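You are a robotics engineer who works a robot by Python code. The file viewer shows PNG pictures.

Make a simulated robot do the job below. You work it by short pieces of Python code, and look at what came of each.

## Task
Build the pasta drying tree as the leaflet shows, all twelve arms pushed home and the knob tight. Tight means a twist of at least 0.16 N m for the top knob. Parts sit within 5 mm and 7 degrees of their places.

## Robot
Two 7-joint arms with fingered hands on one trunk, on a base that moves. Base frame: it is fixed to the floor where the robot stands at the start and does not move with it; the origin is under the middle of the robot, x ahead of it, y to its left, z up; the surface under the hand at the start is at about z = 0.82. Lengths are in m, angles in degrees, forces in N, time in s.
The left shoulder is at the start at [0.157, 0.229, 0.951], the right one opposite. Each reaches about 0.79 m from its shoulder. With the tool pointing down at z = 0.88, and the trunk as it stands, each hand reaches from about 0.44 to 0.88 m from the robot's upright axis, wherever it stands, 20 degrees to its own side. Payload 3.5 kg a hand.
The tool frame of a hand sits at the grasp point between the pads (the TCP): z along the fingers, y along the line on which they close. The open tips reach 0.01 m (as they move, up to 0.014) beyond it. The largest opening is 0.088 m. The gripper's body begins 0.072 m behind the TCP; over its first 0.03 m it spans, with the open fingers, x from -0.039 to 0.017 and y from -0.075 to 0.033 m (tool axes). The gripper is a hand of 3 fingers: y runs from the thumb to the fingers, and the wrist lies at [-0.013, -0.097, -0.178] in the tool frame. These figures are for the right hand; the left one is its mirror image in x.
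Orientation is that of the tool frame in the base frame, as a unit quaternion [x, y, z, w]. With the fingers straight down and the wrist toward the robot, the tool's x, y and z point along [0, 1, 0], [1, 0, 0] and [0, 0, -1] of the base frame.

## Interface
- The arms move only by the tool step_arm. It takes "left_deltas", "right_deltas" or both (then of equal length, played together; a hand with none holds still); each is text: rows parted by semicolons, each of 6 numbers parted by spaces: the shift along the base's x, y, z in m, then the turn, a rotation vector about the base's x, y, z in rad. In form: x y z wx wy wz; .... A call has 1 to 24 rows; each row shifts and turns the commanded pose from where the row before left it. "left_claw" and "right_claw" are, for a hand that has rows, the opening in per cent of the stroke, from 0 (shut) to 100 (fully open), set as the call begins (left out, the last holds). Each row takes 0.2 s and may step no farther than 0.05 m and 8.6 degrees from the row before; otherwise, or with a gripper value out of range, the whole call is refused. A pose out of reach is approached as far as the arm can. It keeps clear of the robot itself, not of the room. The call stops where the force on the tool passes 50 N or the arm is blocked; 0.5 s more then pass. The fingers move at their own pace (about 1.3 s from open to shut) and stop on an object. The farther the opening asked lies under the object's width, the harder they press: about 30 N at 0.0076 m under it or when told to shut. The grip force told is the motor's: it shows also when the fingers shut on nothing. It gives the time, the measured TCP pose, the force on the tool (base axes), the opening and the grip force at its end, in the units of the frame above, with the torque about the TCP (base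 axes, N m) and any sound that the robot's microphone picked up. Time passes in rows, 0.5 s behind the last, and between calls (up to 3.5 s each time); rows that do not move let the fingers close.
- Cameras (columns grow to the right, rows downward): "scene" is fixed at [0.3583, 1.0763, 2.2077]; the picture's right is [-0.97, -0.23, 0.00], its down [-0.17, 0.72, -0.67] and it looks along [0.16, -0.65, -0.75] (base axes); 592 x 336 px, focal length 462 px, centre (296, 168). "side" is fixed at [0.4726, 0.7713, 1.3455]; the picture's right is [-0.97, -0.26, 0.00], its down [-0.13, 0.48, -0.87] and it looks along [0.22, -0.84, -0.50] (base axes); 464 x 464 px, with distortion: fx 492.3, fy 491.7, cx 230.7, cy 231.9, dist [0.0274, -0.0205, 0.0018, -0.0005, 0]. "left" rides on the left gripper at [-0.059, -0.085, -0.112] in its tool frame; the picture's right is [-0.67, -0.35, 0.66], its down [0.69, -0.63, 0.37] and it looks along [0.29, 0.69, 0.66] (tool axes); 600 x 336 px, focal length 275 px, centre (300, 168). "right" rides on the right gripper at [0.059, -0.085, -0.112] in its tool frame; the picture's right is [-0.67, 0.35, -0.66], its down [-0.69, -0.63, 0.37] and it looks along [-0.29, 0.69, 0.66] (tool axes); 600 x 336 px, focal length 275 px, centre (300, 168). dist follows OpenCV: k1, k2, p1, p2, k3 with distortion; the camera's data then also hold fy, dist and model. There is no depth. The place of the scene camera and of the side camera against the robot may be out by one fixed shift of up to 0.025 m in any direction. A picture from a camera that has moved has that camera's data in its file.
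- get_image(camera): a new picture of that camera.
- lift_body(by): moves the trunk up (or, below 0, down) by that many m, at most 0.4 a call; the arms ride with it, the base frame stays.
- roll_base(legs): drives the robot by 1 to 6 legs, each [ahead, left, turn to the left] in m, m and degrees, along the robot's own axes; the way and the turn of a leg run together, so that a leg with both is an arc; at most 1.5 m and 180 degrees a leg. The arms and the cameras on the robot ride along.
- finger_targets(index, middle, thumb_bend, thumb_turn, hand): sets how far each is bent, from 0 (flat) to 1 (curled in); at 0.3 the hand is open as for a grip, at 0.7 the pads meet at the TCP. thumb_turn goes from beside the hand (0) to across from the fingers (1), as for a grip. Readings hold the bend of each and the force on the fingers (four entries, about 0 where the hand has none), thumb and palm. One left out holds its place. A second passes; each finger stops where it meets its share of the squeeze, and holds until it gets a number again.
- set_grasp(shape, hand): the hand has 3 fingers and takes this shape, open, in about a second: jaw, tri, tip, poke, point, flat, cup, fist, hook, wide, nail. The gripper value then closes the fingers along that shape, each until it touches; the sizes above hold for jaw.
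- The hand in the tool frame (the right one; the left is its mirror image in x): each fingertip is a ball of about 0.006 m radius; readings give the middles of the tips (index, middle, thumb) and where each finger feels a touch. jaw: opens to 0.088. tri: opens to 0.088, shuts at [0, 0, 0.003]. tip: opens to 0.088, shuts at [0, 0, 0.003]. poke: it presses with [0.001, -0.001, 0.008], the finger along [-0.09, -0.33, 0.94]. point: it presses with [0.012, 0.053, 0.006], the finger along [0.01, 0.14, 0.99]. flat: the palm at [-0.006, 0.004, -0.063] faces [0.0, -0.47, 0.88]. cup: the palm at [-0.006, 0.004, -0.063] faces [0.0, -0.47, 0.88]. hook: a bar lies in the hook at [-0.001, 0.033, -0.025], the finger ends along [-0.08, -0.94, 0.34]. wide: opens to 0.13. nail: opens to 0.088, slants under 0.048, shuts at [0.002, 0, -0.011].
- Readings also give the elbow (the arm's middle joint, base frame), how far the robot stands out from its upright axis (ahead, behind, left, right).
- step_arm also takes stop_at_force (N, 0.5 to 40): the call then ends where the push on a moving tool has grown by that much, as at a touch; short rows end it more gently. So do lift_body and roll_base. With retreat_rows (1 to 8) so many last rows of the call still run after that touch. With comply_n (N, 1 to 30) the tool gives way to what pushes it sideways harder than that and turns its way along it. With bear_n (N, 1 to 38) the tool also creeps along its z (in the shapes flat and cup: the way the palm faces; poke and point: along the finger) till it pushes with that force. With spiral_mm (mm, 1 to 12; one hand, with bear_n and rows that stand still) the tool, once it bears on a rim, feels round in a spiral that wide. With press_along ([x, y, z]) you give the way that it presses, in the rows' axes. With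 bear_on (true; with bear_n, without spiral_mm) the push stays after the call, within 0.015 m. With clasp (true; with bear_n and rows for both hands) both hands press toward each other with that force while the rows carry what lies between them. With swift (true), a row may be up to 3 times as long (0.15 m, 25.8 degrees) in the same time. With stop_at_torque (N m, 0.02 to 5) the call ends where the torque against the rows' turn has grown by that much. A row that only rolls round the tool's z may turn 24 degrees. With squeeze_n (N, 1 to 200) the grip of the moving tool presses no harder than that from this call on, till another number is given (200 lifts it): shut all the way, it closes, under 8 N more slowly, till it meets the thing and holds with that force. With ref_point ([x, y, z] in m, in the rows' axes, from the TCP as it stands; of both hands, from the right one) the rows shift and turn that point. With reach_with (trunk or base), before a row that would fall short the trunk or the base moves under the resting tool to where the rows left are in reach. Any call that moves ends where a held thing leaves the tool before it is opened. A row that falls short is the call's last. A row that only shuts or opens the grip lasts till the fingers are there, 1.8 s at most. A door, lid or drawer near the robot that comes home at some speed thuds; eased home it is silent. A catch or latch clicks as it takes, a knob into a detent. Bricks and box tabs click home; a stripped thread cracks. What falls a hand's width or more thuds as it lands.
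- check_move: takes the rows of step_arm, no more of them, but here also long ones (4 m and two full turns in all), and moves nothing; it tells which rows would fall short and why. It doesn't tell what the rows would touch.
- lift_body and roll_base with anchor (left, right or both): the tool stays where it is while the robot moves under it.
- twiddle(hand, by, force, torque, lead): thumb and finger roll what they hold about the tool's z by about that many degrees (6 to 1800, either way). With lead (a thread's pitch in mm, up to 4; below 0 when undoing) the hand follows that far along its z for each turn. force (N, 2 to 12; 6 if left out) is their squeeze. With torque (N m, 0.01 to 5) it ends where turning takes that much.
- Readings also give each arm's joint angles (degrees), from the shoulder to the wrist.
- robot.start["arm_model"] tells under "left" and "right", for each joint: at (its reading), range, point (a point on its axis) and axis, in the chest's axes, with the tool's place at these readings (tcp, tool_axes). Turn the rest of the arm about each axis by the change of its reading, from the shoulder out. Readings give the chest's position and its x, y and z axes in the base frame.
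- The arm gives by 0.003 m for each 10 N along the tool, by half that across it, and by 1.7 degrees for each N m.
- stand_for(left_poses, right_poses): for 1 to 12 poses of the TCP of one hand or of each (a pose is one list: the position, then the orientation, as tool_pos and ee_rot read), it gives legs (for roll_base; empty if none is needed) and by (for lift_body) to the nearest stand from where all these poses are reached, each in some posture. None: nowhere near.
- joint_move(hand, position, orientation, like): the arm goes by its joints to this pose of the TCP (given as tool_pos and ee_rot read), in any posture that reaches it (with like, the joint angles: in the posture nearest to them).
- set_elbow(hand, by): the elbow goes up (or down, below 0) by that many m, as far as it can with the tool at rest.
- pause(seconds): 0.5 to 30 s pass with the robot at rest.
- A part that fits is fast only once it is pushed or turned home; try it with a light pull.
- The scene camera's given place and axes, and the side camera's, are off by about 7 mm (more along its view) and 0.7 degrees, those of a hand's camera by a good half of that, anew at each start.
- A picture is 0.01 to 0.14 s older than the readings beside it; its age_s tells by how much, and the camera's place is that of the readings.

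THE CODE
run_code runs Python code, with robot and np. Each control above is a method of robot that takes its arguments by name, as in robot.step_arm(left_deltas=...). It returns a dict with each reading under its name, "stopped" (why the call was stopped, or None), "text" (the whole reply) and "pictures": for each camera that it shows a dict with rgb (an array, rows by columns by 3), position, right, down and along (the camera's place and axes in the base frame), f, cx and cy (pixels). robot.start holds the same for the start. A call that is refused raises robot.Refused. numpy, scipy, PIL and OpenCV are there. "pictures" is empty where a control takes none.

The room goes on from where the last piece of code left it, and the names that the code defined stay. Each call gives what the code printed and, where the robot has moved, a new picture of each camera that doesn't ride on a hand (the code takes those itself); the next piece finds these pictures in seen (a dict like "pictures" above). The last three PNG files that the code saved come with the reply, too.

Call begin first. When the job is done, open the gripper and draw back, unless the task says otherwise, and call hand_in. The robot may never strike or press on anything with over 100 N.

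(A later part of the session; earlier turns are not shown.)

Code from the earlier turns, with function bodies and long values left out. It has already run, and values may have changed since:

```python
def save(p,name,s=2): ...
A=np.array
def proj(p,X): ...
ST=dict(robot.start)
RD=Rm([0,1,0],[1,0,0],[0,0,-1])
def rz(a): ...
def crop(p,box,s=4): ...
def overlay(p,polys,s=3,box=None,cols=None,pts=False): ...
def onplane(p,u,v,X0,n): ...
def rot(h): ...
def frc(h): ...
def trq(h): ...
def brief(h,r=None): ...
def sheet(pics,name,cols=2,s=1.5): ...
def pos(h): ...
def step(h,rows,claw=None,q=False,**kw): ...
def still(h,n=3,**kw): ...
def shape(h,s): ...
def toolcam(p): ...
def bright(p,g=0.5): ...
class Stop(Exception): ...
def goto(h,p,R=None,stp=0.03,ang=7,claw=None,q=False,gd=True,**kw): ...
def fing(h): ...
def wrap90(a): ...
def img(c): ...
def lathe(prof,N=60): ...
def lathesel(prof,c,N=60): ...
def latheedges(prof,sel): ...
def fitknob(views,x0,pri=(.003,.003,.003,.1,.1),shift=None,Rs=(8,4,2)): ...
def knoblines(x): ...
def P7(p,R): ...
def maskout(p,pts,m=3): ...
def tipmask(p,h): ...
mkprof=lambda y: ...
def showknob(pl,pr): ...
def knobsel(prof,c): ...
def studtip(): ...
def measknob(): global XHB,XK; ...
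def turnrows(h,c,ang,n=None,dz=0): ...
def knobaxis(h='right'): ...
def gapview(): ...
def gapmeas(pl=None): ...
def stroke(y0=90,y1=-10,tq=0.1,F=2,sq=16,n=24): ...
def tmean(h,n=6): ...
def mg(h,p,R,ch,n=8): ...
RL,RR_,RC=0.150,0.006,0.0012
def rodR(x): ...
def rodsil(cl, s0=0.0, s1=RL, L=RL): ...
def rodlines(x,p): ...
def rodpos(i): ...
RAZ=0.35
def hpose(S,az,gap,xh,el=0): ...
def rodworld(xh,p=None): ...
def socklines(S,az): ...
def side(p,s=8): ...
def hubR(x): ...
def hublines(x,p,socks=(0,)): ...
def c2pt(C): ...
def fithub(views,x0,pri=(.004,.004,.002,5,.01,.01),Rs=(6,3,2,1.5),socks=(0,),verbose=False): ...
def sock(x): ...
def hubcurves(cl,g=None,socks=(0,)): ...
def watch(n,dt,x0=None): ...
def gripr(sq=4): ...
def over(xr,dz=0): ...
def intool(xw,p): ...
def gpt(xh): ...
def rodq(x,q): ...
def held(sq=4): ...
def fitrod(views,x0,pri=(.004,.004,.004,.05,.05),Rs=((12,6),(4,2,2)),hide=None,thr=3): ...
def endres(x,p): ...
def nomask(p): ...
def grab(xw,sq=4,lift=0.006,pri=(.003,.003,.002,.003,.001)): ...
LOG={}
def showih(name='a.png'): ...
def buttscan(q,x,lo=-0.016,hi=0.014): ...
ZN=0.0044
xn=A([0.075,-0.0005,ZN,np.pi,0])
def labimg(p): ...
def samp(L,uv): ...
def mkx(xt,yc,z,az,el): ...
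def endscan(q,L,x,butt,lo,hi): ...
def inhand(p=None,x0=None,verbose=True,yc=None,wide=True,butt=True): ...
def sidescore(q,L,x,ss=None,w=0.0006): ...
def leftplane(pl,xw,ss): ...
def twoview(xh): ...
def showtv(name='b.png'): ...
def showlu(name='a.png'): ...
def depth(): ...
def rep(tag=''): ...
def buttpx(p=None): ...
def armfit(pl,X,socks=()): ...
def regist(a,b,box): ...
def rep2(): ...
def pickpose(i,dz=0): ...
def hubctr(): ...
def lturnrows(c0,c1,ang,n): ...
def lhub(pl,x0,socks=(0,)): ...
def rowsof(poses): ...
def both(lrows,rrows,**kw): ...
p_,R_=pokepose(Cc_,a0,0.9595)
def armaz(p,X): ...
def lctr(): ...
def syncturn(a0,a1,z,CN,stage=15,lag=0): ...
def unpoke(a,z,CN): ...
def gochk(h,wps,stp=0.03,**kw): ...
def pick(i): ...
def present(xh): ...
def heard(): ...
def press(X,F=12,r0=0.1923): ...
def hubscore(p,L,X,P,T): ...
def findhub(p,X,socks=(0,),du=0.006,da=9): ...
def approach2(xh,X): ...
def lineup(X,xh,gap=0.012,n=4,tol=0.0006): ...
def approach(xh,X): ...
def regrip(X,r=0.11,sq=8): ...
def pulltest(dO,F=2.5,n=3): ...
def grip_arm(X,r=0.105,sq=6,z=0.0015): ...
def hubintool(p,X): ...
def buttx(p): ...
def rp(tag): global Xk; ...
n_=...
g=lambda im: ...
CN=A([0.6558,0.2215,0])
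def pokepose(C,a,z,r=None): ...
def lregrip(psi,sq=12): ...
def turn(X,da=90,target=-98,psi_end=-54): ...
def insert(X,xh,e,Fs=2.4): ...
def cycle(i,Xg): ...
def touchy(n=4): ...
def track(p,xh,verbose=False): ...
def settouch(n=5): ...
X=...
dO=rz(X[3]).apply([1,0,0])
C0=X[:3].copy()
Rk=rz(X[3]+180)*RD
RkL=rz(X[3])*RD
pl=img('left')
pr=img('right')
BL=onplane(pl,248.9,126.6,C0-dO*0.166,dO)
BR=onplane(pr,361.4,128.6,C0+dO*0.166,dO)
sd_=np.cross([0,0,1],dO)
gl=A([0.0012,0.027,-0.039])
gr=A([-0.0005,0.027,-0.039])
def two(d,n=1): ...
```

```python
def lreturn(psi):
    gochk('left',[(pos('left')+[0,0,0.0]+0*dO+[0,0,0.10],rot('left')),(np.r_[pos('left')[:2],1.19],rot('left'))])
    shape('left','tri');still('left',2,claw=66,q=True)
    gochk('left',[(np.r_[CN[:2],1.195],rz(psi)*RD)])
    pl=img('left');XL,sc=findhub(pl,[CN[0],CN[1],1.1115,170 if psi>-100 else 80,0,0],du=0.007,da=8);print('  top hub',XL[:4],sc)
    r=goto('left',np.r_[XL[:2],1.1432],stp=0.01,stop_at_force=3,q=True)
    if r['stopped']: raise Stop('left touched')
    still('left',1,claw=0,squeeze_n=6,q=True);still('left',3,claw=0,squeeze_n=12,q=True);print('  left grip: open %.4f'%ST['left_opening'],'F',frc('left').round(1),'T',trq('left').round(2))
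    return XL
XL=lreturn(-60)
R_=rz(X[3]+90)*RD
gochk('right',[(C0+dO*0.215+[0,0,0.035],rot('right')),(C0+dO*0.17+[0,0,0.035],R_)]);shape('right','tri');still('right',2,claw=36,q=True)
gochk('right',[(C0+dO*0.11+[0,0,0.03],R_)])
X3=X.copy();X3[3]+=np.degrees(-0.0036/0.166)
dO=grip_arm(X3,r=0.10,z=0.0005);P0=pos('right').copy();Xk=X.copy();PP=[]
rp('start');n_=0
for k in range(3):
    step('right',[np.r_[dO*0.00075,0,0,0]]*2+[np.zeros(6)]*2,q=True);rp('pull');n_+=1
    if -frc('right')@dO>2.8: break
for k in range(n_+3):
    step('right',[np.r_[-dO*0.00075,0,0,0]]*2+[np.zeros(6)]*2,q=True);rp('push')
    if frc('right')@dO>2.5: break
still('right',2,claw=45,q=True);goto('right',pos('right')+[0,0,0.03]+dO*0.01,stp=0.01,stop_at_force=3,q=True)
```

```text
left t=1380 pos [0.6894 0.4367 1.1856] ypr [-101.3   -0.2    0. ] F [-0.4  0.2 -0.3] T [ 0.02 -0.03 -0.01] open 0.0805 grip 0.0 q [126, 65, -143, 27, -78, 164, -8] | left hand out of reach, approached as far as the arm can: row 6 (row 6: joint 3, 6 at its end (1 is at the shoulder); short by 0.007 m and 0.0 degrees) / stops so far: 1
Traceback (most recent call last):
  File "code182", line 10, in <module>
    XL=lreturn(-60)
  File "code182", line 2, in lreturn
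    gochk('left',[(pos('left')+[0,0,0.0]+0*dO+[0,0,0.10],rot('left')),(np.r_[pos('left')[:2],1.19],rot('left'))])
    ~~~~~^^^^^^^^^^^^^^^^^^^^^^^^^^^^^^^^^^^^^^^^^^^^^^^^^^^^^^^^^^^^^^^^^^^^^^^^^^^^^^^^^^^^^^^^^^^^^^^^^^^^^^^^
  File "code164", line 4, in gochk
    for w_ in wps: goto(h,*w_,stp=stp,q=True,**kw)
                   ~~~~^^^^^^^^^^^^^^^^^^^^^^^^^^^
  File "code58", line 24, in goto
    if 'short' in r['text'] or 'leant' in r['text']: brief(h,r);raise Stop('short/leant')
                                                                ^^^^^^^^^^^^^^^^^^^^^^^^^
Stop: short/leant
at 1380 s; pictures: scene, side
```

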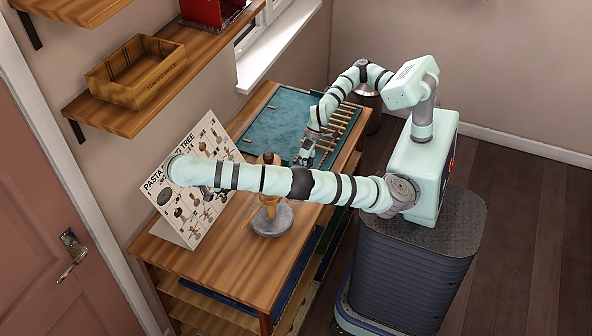

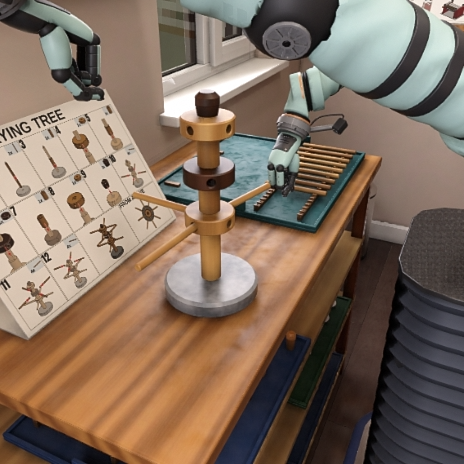

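```python
gochk('left',[([0.66,0.35,1.19],rz(-75)*RD)]);brief('left')
def lreturn(psi):
    if ST['left_shape']!='tri': shape('left','tri')
    still('left',2,claw=66,q=True)
    gochk('left',[(np.r_[CN[:2],1.195],rz(psi)*RD)])
    pl=img('left');XL,sc=findhub(pl,[CN[0],CN[1],1.1115,170 if psi>-100 else 80,0,0],du=0.007,da=8);print('  top hub',XL[:4],sc)
    r=goto('left',np.r_[XL[:2],1.1432],stp=0.01,stop_at_force=3,q=True)
    if r['stopped']: raise Stop('left touched')
    still('left',1,claw=0,squeeze_n=6,q=True);still('left',3,claw=0,squeeze_n=12,q=True);print('  left grip: open %.4f'%ST['left_opening'],'F',frc('left').round(1),'T',trq('left').round(2))
    return XL
XL=lreturn(-60);brief('left')
R_=rz(X[3]+90)*RD
gochk('right',[(C0+dO*0.215+[0,0,0.035],rot('right')),(C0+dO*0.17+[0,0,0.035],R_)]);shape('right','tri');still('right',2,claw=36,q=True)
gochk('right',[(C0+dO*0.11+[0,0,0.03],R_)])
X3=X.copy();X3[3]+=np.degrees(-0.0036/0.166)
dO=grip_arm(X3,r=0.10,z=0.0005);P0=pos('right').copy();Xk=X.copy();PP=[]
rp('start');n_=0
for k in range(3):
    step('right',[np.r_[dO*0.00075,0,0,0]]*2+[np.zeros(6)]*2,q=True);rp('pull');n_+=1
    if -frc('right')@dO>2.8: break
for k in range(n_+3):
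    step('right',[np.r_[-dO*0.00075,0,0,0]]*2+[np.zeros(6)]*2,q=True);rp('push')
    if frc('right')@dO>2.5: break
still('right',2,claw=45,q=True);goto('right',pos('right')+[0,0,0.03]+dO*0.01,stp=0.01,stop_at_force=3,q=True)
```

```text
left t=1381 pos [0.6582 0.3464 1.1865] ypr [-75.1   0.5   0. ] F [-0.3  0.1  0.6] T [0.01 0.01 0.03] open 0.0805 grip 0.0 q [143, 89, -124, 80, -59, 98, 85]
  top hub [  0.6559   0.2177   1.1106 168.603 ] (np.float64(4.48), np.float64(4.81))
  left grip: open 0.0276 F [ 0.4  0.7 -0.2] T [ 0.01  0.   -0.02]
left t=1390 pos [0.6558 0.2178 1.1438] ypr [-60.1   0.    0. ] F [ 0.4  0.7 -0.2] T [ 0.01  0.   -0.02] open 0.0276 grip 12.4 q [141, 86, -118, 105, -60, 63, 134]
  tips [[0.0062, 0.0086, 0.0041], [-0.0078, 0.0084, 0.0037], [0.0004, -0.0113, 0.0029]] F [3.2, 2.6, 5.7, 0.0] touch [[0.0067, 0.0051, 0.0044], [-0.0083, 0.0043, 0.0031], [-0.0002, -0.0053, 0.0028]]
   F [0.6 0.4 0.2] z 0.9605
start hand 0.0 pull 0.6 hub x in tool 99.8 butt x -60.8 radius 160.6 left [ 0.4 -0.8  0. ] []
pull hand 1.7 pull 0.1 hub x in tool 102.4 butt x -61.8 radius 164.1 left [1.  0.1 0.1] []
pull hand 3.1 pull 0.6 hub x in tool 103.4 butt x -61.8 radius 165.1 left [-0.2  0.2 -0.1] []
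pull hand 4.8 pull -0.9 hub x in tool 105.1 butt x -61.5 radius 166.6 left [ 0.2 -0.7 -0.1] []
push hand 3.5 pull 0.0 hub x in tool 103.7 butt x -61.3 radius 164.9 left [-0.9 -0.2  0.1] []
push hand 2.2 pull 0.3 hub x in tool 102.4 butt x -61.5 radius 163.9 left [ 0.3 -0.9  0.2] []
push hand 0.8 pull -0.8 hub x in tool 100.6 butt x -61.5 radius 162.1 left [-0.4 -0.3 -0.9] []
push hand -0.6 pull -0.4 hub x in tool 99.9 butt x -61.5 radius 161.4 left [-0.4  0.2 -0.2] []
push hand -2.0 pull -2.3 hub x in tool 99.3 butt x -62.5 radius 161.8 left [ 0.3  0.8 -0.2] []
push hand -3.6 pull -1.5 hub x in tool 96.8 butt x -64.3 radius 161.1 left [0.5 1.4 0.3] []
at 1418 s; pictures: scene, side
```

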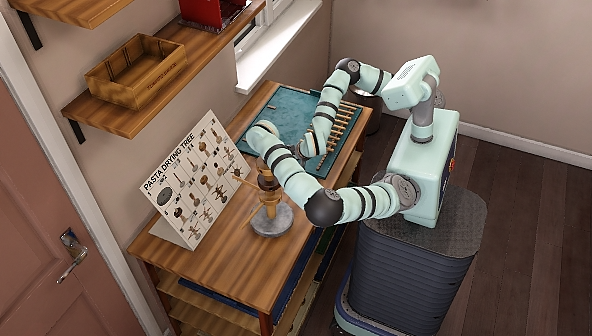

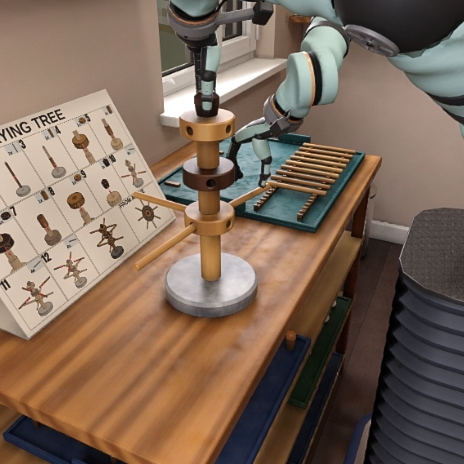

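```python
import inspect
names=['turn','cycle','pick','present','approach','approach2','lineup','insert','track','settouch','held']
print(X,ST['left_joints'] if 'left_joints' in ST else [k for k in ST])
turn(X)
pl=LOG['turn'];Xt=lhub(pl,[0.6558,0.2215,1.1113,169,0,0]);print(Xt)
save(pl['rgb'],'l.png') if False else None
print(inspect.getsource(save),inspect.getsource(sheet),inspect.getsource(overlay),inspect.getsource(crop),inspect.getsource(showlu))
```

```text
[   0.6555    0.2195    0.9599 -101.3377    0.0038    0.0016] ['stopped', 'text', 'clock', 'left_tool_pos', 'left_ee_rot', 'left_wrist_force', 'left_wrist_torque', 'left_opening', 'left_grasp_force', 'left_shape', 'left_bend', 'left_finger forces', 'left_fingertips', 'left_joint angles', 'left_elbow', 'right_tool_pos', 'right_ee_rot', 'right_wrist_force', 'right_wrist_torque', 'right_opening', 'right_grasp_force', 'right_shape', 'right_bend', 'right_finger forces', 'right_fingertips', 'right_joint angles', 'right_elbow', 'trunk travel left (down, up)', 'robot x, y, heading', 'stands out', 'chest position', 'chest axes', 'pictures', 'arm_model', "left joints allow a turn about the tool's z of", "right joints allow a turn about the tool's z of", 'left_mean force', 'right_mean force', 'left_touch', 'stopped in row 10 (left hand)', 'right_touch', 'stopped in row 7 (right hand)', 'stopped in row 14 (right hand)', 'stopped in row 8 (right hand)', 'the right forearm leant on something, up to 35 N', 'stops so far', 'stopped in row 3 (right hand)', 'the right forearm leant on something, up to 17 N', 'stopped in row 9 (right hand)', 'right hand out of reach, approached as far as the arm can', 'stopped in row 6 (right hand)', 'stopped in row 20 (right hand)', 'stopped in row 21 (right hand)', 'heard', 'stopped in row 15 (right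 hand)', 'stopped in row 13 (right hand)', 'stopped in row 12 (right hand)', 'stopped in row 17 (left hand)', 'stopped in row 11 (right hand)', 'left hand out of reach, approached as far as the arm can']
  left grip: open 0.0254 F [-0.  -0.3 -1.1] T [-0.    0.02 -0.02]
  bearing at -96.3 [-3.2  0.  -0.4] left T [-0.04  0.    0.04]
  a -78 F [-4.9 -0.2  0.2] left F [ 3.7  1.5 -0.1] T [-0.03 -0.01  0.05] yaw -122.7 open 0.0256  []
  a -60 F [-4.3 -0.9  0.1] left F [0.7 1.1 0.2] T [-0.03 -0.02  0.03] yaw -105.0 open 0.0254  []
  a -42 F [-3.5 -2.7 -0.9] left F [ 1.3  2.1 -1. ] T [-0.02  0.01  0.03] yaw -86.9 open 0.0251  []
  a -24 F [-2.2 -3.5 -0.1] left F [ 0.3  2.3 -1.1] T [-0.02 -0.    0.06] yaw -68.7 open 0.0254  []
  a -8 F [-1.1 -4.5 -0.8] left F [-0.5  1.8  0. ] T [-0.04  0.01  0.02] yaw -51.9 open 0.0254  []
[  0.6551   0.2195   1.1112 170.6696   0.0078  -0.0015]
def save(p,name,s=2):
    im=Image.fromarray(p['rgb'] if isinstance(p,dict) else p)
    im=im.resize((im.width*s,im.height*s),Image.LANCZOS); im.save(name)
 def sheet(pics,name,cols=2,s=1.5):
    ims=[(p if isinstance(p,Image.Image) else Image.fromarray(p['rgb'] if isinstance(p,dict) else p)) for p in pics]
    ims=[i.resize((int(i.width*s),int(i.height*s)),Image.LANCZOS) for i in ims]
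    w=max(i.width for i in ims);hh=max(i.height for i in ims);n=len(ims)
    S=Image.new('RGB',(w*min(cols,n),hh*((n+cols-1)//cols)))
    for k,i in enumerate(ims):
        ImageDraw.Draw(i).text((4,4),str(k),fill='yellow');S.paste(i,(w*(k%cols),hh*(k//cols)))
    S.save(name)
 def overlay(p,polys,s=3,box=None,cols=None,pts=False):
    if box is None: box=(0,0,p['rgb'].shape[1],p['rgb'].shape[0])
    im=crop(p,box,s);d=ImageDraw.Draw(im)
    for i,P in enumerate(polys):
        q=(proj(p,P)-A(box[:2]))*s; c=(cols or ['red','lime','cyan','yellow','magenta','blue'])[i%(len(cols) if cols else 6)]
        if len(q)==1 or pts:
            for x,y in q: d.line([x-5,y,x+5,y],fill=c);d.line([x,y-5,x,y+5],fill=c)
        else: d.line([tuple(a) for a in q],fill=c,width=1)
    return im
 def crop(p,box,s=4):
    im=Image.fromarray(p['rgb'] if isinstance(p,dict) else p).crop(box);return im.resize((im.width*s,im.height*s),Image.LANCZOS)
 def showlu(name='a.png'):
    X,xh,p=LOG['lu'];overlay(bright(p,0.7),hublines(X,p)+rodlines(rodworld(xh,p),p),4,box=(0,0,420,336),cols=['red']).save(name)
at 1455 s; pictures: scene, side
```

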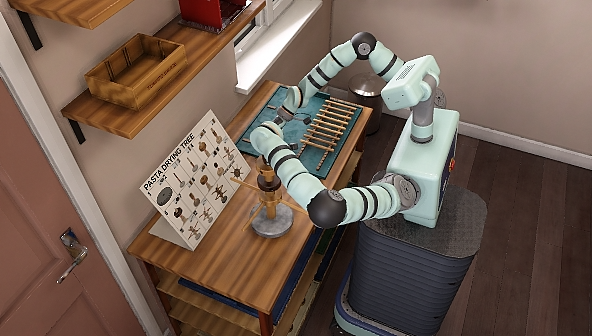

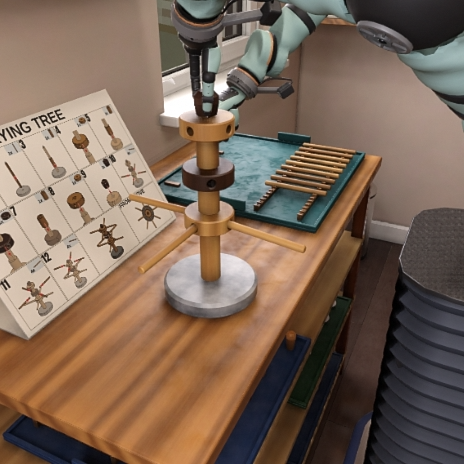

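```python
def pp(i):
    xh=pick(i);LOG['xf']=xh[0];settouch(4);yt=LOG['yc'];LOG['xp']=xh
    xh=present(xh);LOG['xhw']=xh;y2=gpt(xh)[1];settouch(4)
    print('  yc touch %.2f / %.2f  two-view %.2f  xf %.1f -> %.1f'%(yt*1000,LOG['yc']*1000,y2*1000,LOG['xf']*1000,xh[0]*1000))
    LOG['yc']=0.5*(LOG['yc']+y2)
    return xh
xh=pp(3)
showtv()
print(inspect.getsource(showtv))
```

```text
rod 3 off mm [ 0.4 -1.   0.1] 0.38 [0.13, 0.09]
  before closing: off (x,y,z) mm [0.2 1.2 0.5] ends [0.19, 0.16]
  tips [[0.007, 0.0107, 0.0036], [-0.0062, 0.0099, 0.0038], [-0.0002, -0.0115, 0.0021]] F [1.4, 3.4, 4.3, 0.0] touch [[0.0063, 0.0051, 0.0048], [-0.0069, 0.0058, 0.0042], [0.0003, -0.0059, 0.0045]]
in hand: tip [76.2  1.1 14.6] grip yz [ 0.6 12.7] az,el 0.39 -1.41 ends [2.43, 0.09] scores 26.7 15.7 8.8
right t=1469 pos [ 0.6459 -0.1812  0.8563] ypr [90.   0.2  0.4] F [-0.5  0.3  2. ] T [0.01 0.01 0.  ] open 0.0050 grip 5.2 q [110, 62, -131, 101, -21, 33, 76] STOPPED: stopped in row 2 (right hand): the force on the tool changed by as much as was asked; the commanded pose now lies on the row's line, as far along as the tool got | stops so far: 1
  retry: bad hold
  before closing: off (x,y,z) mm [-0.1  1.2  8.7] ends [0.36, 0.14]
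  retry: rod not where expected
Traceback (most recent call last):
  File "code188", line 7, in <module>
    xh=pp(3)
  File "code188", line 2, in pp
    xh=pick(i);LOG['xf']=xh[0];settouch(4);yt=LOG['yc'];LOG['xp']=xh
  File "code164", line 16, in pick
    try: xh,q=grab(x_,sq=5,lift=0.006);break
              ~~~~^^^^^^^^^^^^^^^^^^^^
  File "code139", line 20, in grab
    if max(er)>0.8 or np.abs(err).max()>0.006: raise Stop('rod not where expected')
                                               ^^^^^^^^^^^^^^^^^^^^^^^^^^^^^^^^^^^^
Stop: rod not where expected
at 1471 s; pictures: scene, side
```

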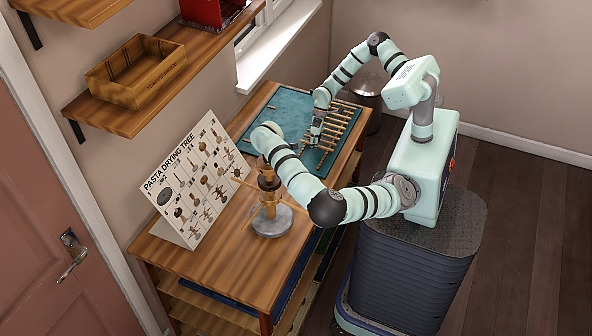

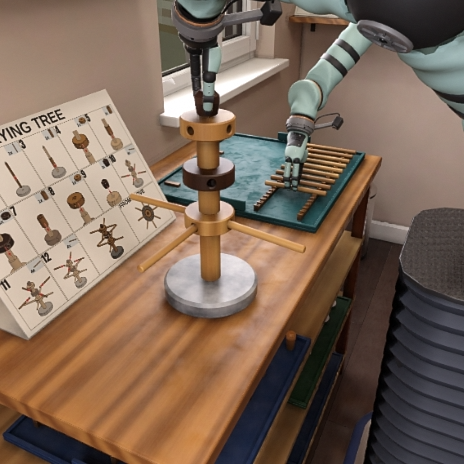

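```python
print(pos('right'),ST['right_opening'],ST['right_finger forces'],frc('right'),ZN)
p=img('right');sheet([bright(LOG['ih'],0.7),bright(p,0.7)],'a.png',cols=1,s=2)
```

```text
[ 0.6459 -0.1813  0.8561] 0.0217 [0.0, 0.0, 0.1, 0.0, 0.1, 0.1] [ 0.441   0.8975 -0.1   ] 0.0044
at 1471 s; pictures: a.png
```

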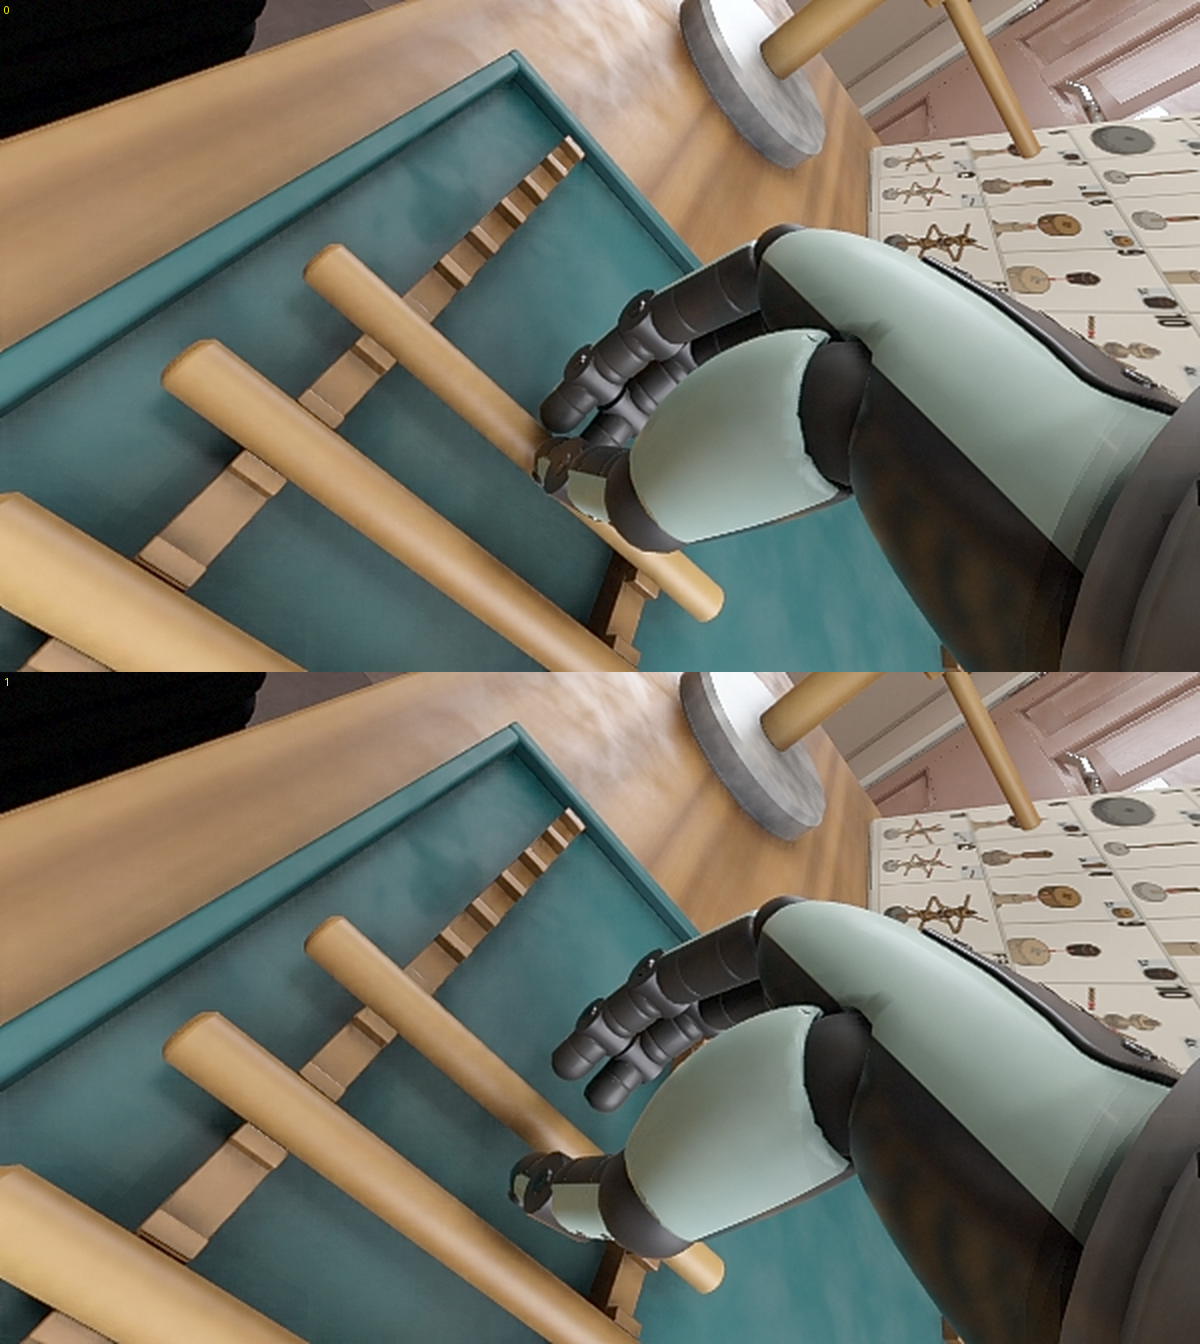

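```python
ZN=0.0038
src=inspect.getsource(grab).replace("abs(err[2])<0.0007","abs(err[2])<0.00055").replace("for k in range(4)","for k in range(5)").replace("if k==3","if k==4").replace("0.0028<gpt","0.0025<gpt")
def grab(xw,sq=4,lift=0.006,pri=(.003,.003,.002,.003,.001)):
    for k in range(6):
        p=nomask(img('right'));x_=fitrod([p],xw,pri=pri,hide=(0.06,0.135),Rs=((8,5),(3,2,2)));xt=intool(x_,p);g=gpt(xt);er=endres(x_,p)
        err=A([xt[0]-xn[0],g[1]-xn[1],g[2]-ZN]);print('  before closing: off (x,y,z) mm',(err*1000).round(1),'ends',er)
        if max(er)>0.8 or np.abs(err).max()>0.006: raise Stop('rod not where expected')
        if abs(err[2])<0.00055 and abs(err[1])<0.0013 and abs(err[0])<0.002: break
        if k==5: raise Stop('no convergence')
        step('right',[np.r_[rot('right').apply(err*0.65),0,0,0]],q=True,stop_at_force=3)
    gripr(sq);fing('right')
    if not held(sq): still('right',2,claw=26,q=True);raise Stop('bad grip')
    step('right',[[0,0,lift/3,0,0,0]]*3,stop_at_force=5,q=True)
    xh,q=inhand(None,xt)
    if not(held(sq) and max(endres(xh,q))<0.8 and 0.0025<gpt(xh)[2]<0.0058):
        step('right',[[0,0,-lift/3,0,0,0]]*3,stop_at_force=3,q=True);still('right',2,claw=26,q=True);raise Stop('bad hold')
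    return xh,q
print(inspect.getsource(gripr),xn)
goto('right',pos('right')+[0,0,0.015],q=True)
xh=pp(3);showtv()
```

```text
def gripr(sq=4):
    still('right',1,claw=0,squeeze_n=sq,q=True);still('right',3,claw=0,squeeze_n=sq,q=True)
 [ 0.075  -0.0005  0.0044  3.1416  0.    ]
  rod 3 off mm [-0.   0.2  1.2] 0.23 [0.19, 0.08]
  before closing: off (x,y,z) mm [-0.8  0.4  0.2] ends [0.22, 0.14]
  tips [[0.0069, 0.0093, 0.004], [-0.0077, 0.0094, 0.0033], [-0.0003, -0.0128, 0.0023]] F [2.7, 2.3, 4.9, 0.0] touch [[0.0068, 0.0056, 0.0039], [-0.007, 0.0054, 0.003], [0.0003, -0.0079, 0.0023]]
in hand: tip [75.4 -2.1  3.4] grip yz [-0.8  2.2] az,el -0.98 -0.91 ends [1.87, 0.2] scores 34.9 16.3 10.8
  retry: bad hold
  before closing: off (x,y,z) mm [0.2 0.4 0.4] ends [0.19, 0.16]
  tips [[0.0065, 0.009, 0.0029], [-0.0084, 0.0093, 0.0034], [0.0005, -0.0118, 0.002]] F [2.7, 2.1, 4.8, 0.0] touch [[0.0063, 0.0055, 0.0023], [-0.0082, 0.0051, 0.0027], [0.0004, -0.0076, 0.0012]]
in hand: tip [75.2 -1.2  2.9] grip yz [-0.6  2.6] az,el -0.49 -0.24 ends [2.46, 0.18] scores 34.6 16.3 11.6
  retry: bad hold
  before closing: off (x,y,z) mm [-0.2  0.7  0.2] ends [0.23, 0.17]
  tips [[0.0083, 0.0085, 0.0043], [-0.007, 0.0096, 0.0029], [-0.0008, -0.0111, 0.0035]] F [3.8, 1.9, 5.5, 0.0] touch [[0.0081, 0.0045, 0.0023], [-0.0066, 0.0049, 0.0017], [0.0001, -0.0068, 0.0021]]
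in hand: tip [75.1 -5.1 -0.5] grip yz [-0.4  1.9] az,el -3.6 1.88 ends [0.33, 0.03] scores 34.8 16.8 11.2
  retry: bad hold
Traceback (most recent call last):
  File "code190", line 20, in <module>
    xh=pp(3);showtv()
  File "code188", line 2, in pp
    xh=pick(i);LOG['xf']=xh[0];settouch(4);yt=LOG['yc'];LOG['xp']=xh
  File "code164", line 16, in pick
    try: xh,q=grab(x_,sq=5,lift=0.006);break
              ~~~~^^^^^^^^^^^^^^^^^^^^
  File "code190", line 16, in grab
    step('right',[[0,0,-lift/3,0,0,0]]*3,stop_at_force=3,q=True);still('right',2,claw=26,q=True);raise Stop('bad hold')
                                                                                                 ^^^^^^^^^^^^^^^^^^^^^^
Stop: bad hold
at 1492 s; pictures: scene, side
```

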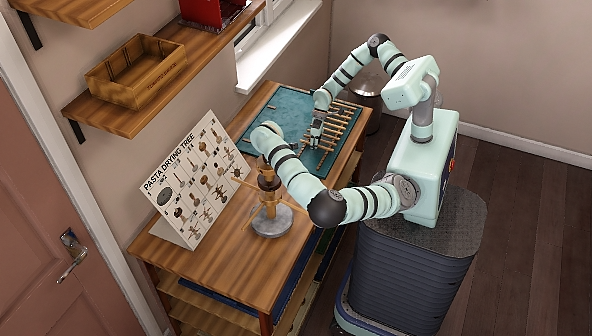

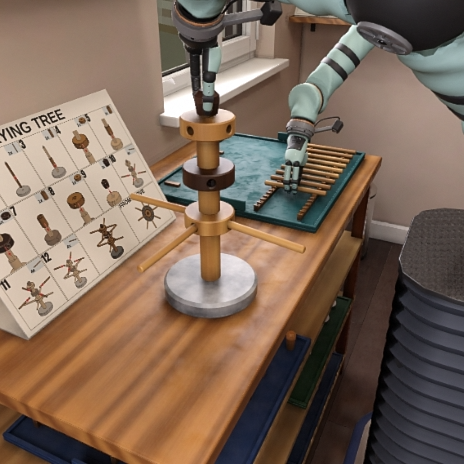

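```python
showih()
p=nomask(img('right'));xw=np.r_[rodpos(3)+[0,0.0008,-0.001],np.radians(RAZ),0]
x_=fitrod([p],xw,pri=(.003,.003,.002,.01,.01),hide=(0.06,0.135),Rs=((8,5),(3,2,2)));print(((x_-xw)[:3]*1000).round(1),np.degrees(x_[3:]),endres(x_,p),pos('right'),gpt(intool(x_,p)))
overlay(bright(p,0.7),rodlines(x_,p),4,box=(60,80,400,336),cols=['red']).save('b.png')
```

```text
[ 1.   0.8 -2. ] [-0.2359  1.0708] [0.08, 0.15] [ 0.6463 -0.1823  0.8469] [0.     0.0009 0.0047]
at 1492 s; pictures: a.png, b.png
```

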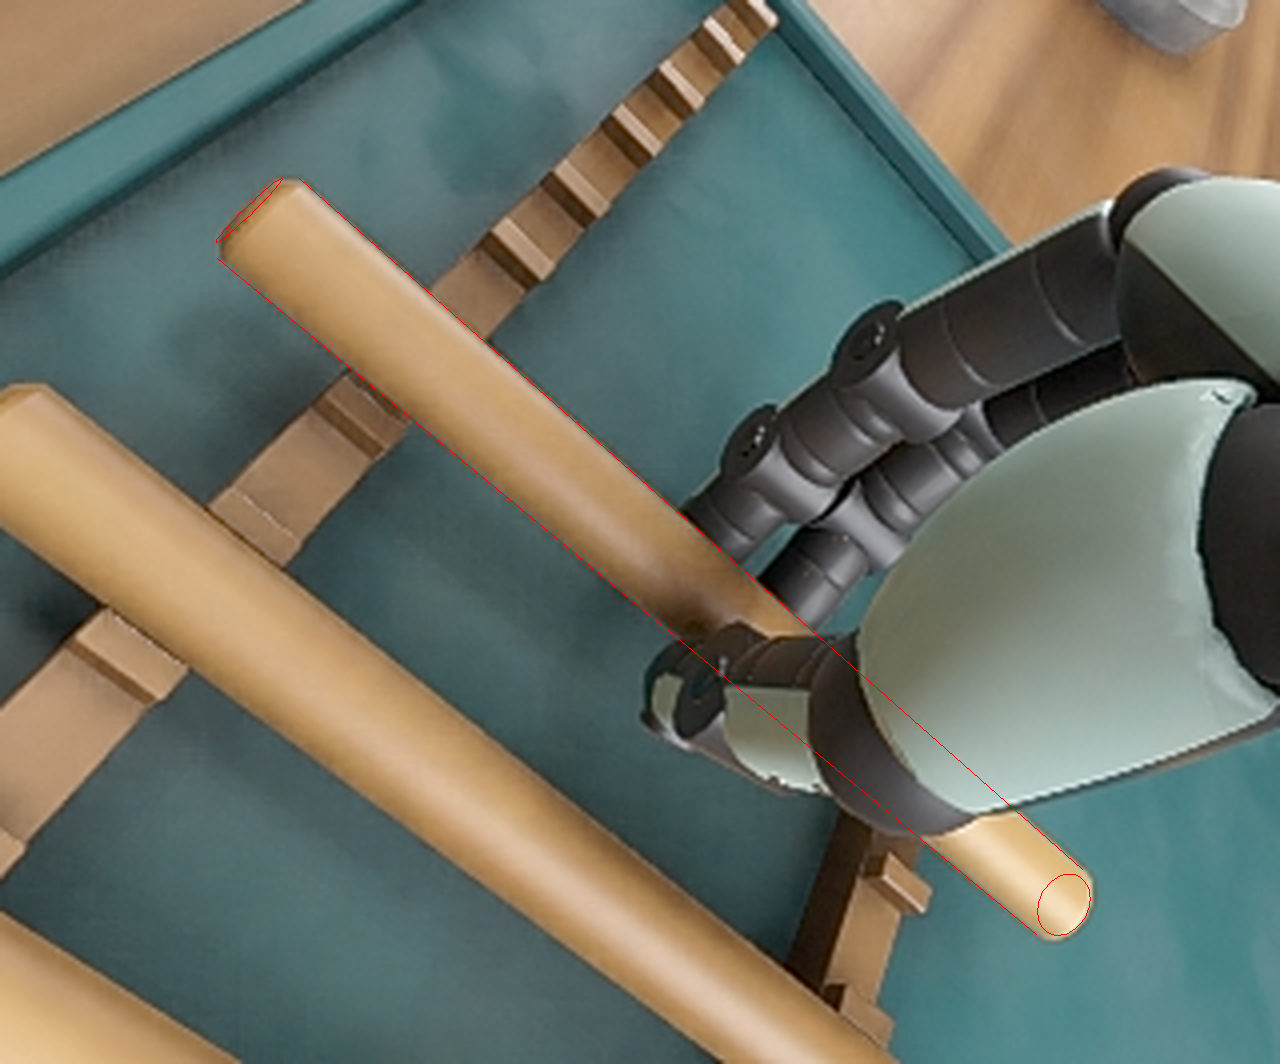

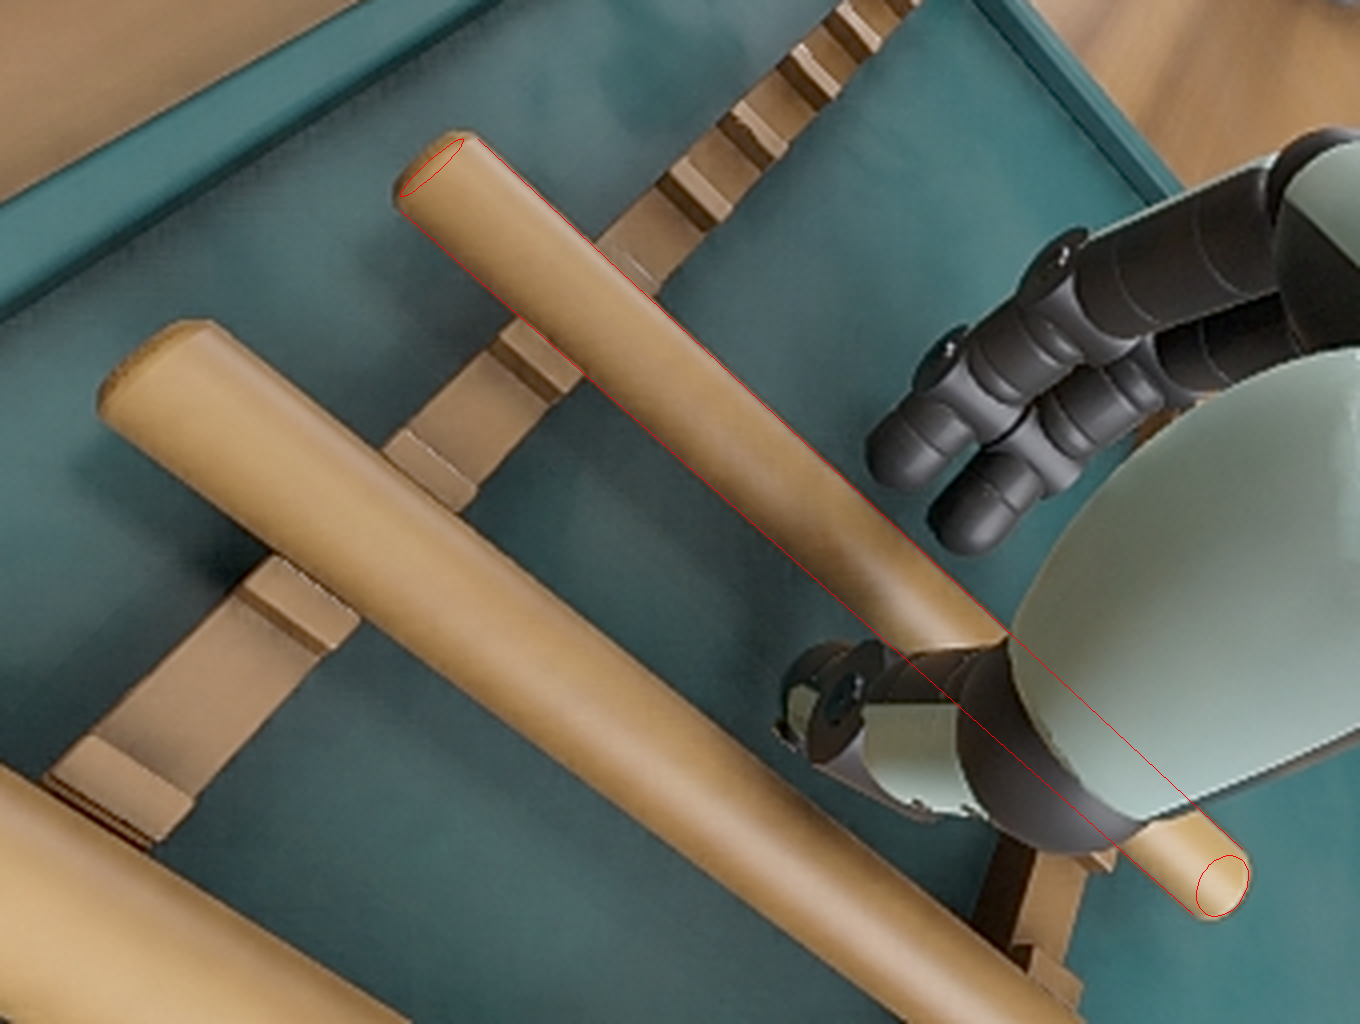

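```python
print(rodpos(3),pos('right'))
ZR=0.8450;ZN=0.0038;GL=[]
def gmeas(xt,n=4):
    yc,m,sd=touchy(n);xh,q=inhand(None,xt,yc=yc,verbose=False);tz=m[:,2].mean()
    print('  grip: TCP z %.4f'%pos('right')[2],'touch z',(m[:,2]*1000).round(1),'yc %.1f'%(yc*1000),'image z %.1f'%(gpt(xh)[2]*1000),'tip',(xh[:3]*1000).round(1),'az,el',np.degrees(xh[3:]-[np.pi,0]).round(1),endres(xh,q),[ST['right_finger forces'][k] for k in(0,1,4)])
    GL.append((pos('right')[2],tz,gpt(xh)[2]));return xh,yc,tz
def prefit(xw):
    p=nomask(img('right'));x0=A(xw).copy();x0[2]=ZR;x0[4]=0
    x_=fitrod([p],x0,pri=(.003,.003,1e-6,.003,1e-6),hide=(0.06,0.135),Rs=((8,5),(3,2,2)));return x_,intool(x_,p),endres(x_,p)
def align(xw,dz=0):
    for k in range(6):
        x_,xt,er=prefit(xw);g_=gpt(xt);err=A([xt[0]-xn[0],g_[1]-xn[1],g_[2]-ZN-dz]);print('  before closing: off mm',(err*1000).round(1),'ends',er)
        if er[1]>1.5 or np.abs(err).max()>0.006: raise Stop('rod not where expected')
        if abs(err[2])<0.0006 and abs(err[1])<0.0013 and abs(err[0])<0.0025: break
        step('right',[np.r_[rot('right').apply(err*0.65),0,0,0]],q=True,stop_at_force=3)
    return x_,xt
xw=np.r_[rodpos(3)+[0,0.0008,-0.001],np.radians(RAZ),0]
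x_,xt=align(xw);gripr(5);xh,yc,tz=gmeas(xt)
```

```text
[ 0.5706 -0.1827  0.8437] [ 0.6463 -0.1823  0.8469]
  before closing: off mm [ 0.2 -0.2 -1.9] ends [2.79, 1.3]
  before closing: off mm [ 0.6 -0.5 -0.2] ends [0.23, 1.61]
Traceback (most recent call last):
  File "code192", line 18, in <module>
    x_,xt=align(xw);gripr(5);xh,yc,tz=gmeas(xt)
          ~~~~~^^^^
  File "code192", line 13, in align
    if er[1]>1.5 or np.abs(err).max()>0.006: raise Stop('rod not where expected')
                                             ^^^^^^^^^^^^^^^^^^^^^^^^^^^^^^^^^^^^
Stop: rod not where expected
at 1493 s; pictures: scene, side
```

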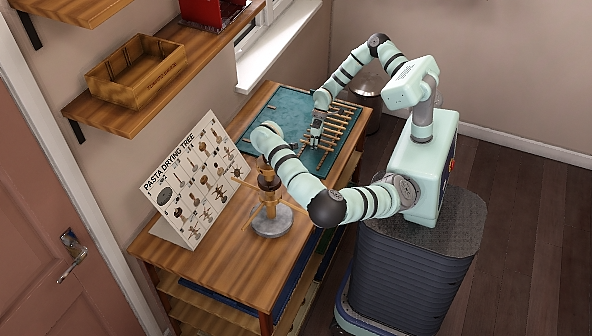

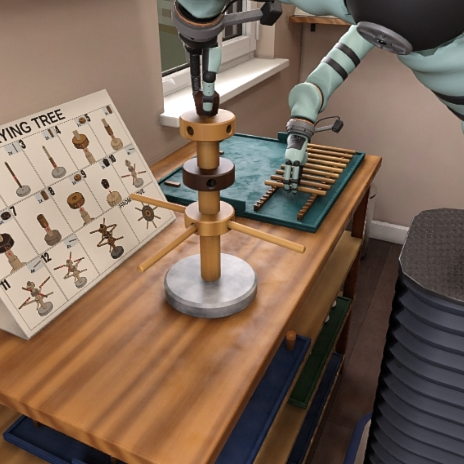

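```python
ZR=0.8435
x_,xt,er=prefit(xw);print(gpt(xt),xt,er,pos('right'))
gripr(5);fing('right');xh,yc,tz=gmeas(xt)
```

```text
[ 0.     -0.0006  0.0051] [ 0.0758 -0.0011  0.0051  3.136  -0.0002] [0.18, 0.08] [ 0.6466 -0.1825  0.8486]
  tips [[0.0074, 0.0085, 0.0031], [-0.0066, 0.0083, 0.0035], [-0.0002, -0.011, 0.0032]] F [1.5, 4.1, 5.6, 0.0] touch [[0.0071, 0.0054, 0.0041], [-0.0066, 0.0051, 0.0049], [0.0001, -0.0073, 0.0044]]
  grip: TCP z 0.8494 touch z [3.9 4.2 4. ] yc -0.5 image z 5.6 tip [75.3 -0.7  5.3] az,el [-0.2  0.2] [0.16, 0.1] [1.4, 4.7, 6.0]
at 1497 s; pictures: scene, side
```

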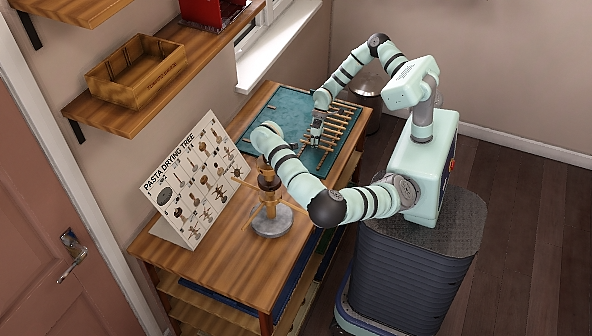

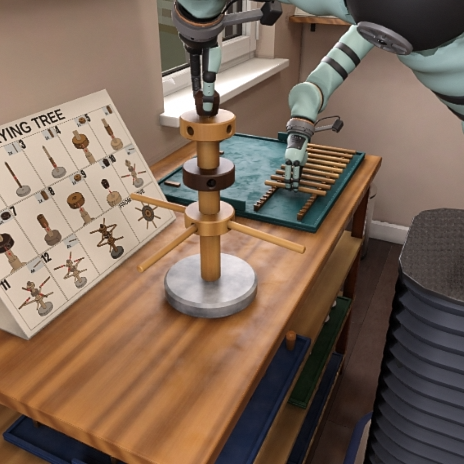

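```python
ZN=0.0041
def align(xw,dz=0):
    for k in range(6):
        x_,xt,er=prefit(xw);g_=gpt(xt);err=A([xt[0]-xn[0],g_[1]-xn[1],g_[2]-ZN-dz]);print('  before closing: off mm',(err*1000).round(1),'ends',er)
        if er[1]>2.5 or np.abs(err).max()>0.006: raise Stop('rod not where expected')
        if abs(err[2])<0.0006 and abs(err[1])<0.0013 and abs(err[0])<0.0025: break
        step('right',[np.r_[rot('right').apply(err*0.7),0,0,0]],q=True,stop_at_force=3)
    return x_,xt
def grab(xw,sq=5,lift=0.006):
    dz=0
    for k in range(6):
        x_,xt=align(xw,dz);z_pre=gpt(xt)[2];gripr(sq)
        if held(sq):
            xh,yc,tz=gmeas(xt,3);z=gpt(xh)[2]
            if 0.003<z<0.0049 and 0.0022<tz<0.0041:
                step('right',[[0,0,lift/3,0,0,0]]*3,stop_at_force=5,q=True)
                if held(sq):
                    xh,yc,tz=gmeas(xh,4)
                    if held(sq) and 0.0027<gpt(xh)[2]<0.0053 and endres(xh,toolcam(LOG['ih']))[1]<0.8: return xh,yc
                print('  bad after lift');step('right',[[0,0,-lift/3,0,0,0]]*2,stop_at_force=3,q=True)
            else: dz=float(np.clip(dz+0.4*((0.004-z)-(ZN+dz-z_pre)),-0.0012,0.0012))
        still('right',2,claw=26,q=True)
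        p_,R_=over(np.r_[x_[:2],ZR+dz+ZN-xn[2],x_[3:]],0)
        if np.linalg.norm(p_-pos('right'))>0.002: goto('right',p_,R_,stp=0.004,stop_at_force=3,q=True)
    raise Stop('no good grip')
def pick(i):
    xw=np.r_[rodpos(i)+[0,0.0008,0],np.radians(RAZ),0];xw[2]=ZR
    p_,R_=over(xw,0.07);gochk('right',[(p_,R_)])
    if ST['right_shape']!='tri': shape('right','tri')
    still('right',3,claw=26,q=True)
    p_,R_=over(xw,0.022);gochk('right',[(p_,R_)],stp=0.02,stop_at_force=4)
    x_,xt,er=prefit(xw);print('  rod',i,'off mm',((x_[:3]-xw[:3])*1000).round(1),np.degrees(x_[3]).round(2),er)
    if np.abs(x_[:3]-xw[:3]).max()>0.004: raise Stop('rod moved')
    p_,R_=over(x_,0);r=goto('right',p_,R_,stp=0.005,stop_at_force=2.5,q=True)
    if r['stopped']: raise Stop('touch')
    xh,yc=grab(x_);LOG['xf']=xh[0];LOG['yc']=yc;return xh
still('right',2,claw=26,q=True)
xh,yc=grab(x_);LOG['xf']=xh[0];LOG['yc']=yc
```

```text
before closing: off mm [1.3 0.8 1.8] ends [0.18, 0.33]
  before closing: off mm [-1.2  1.4 -0.1] ends [0.28, 0.32]
  before closing: off mm [ 1.1 -0.5 -0.1] ends [2.69, 0.15]
  grip: TCP z 0.8474 touch z [2.9 2.7 2.9] yc -0.0 image z 3.5 tip [75.6 -0.2  2.6] az,el [-0.1  0.7] [0.2, 0.17] [2.4, 2.1, 4.7]
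  grip: TCP z 0.8522 touch z [2.9 3.  3.5] yc 0.2 image z 3.9 tip [75.7  0.6  3.8] az,el [0.3 0. ] [2.59, 0.19] [2.3, 2.3, 4.6]
at 1505 s; pictures: scene, side
```

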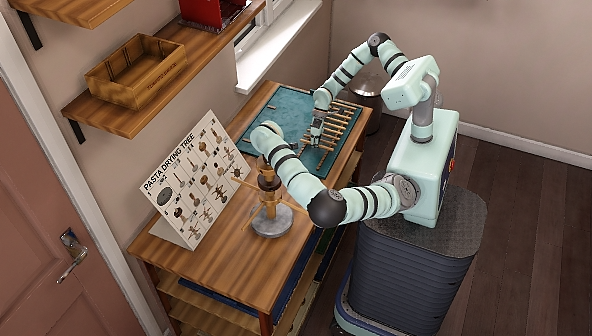

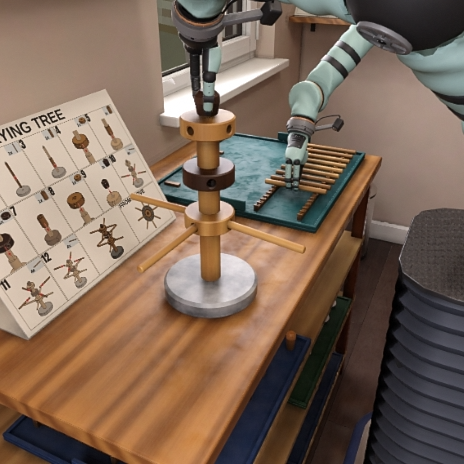

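```python
def pres(xh):
    yt=LOG['yc'];xh=present(xh);y2=gpt(xh)[1];settouch(4)
    print('  yc touch %.2f / %.2f  two-view %.2f  xf %.1f -> %.1f'%(yt*1000,LOG['yc']*1000,y2*1000,LOG['xf']*1000,xh[0]*1000))
    LOG['yc']=0.5*(0.5*(LOG['yc']+yt)+y2);LOG['xhw']=xh
    return xh
xh=pres(xh)
X,xh,e=approach(xh,[0.6555,0.2205,0.9598,-99.3,0,0]);LOG['state']=(X,xh,e);showlu()
```

```text
two views: yc 0.19 -> 0.01 mm left offs [-2.3 -1.6] score 21 slope -1.66 deg/mm
in hand: tip [75.6  0.2  3.5] grip yz [0.  3.8] az,el 0.12 0.19 ends [0.04, 0.19] scores 19.1 5.9 4.1
  touch: yc 0.04 az -0.3 z [2.7 2.8 2.9]
  yc touch 0.19 / 0.04  two-view 0.01  xf 75.7 -> 75.6
  track: no-butt [75.7 -0.1  3.4] butt [75.7  0.5  4.3] [0.35, 0.11] score 10.0 used
  hub [  0.6555   0.2208   0.9601 -99.2852] moved [-0.   0.3  0.3] 0.0 (np.float64(4.86), np.float64(5.79))
  track: no-butt [75.7  0.   5.2] butt [75.7  1.   6.7] [2.89, 0.1] score 10.1 used
  hub [  0.656    0.2203   0.9598 -99.3771] tip (gap,side,up) [11.7 -0.3 -2.7] angles [-0.4  1.5] in hand [75.7  1.   6.7] grip z 4.4 (np.float64(5.13), np.float64(5.52))
  hub [  0.6555   0.2202   0.9592 -99.4997] tip (gap,side,up) [12.   0.5  1.3] angles [ 0.1 -0.3] in hand [75.7  1.   6.7] grip z 4.4 (np.float64(5.06), np.float64(5.64))
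  hub [  0.6547   0.2209   0.9594 -99.5286] tip (gap,side,up) [12.7  0.9  0.3] angles [ 0.3 -0.3] in hand [75.7  1.   6.6] grip z 4.4 (np.float64(5.19), np.float64(5.72))
at 1520 s; pictures: scene, side, a.png
```

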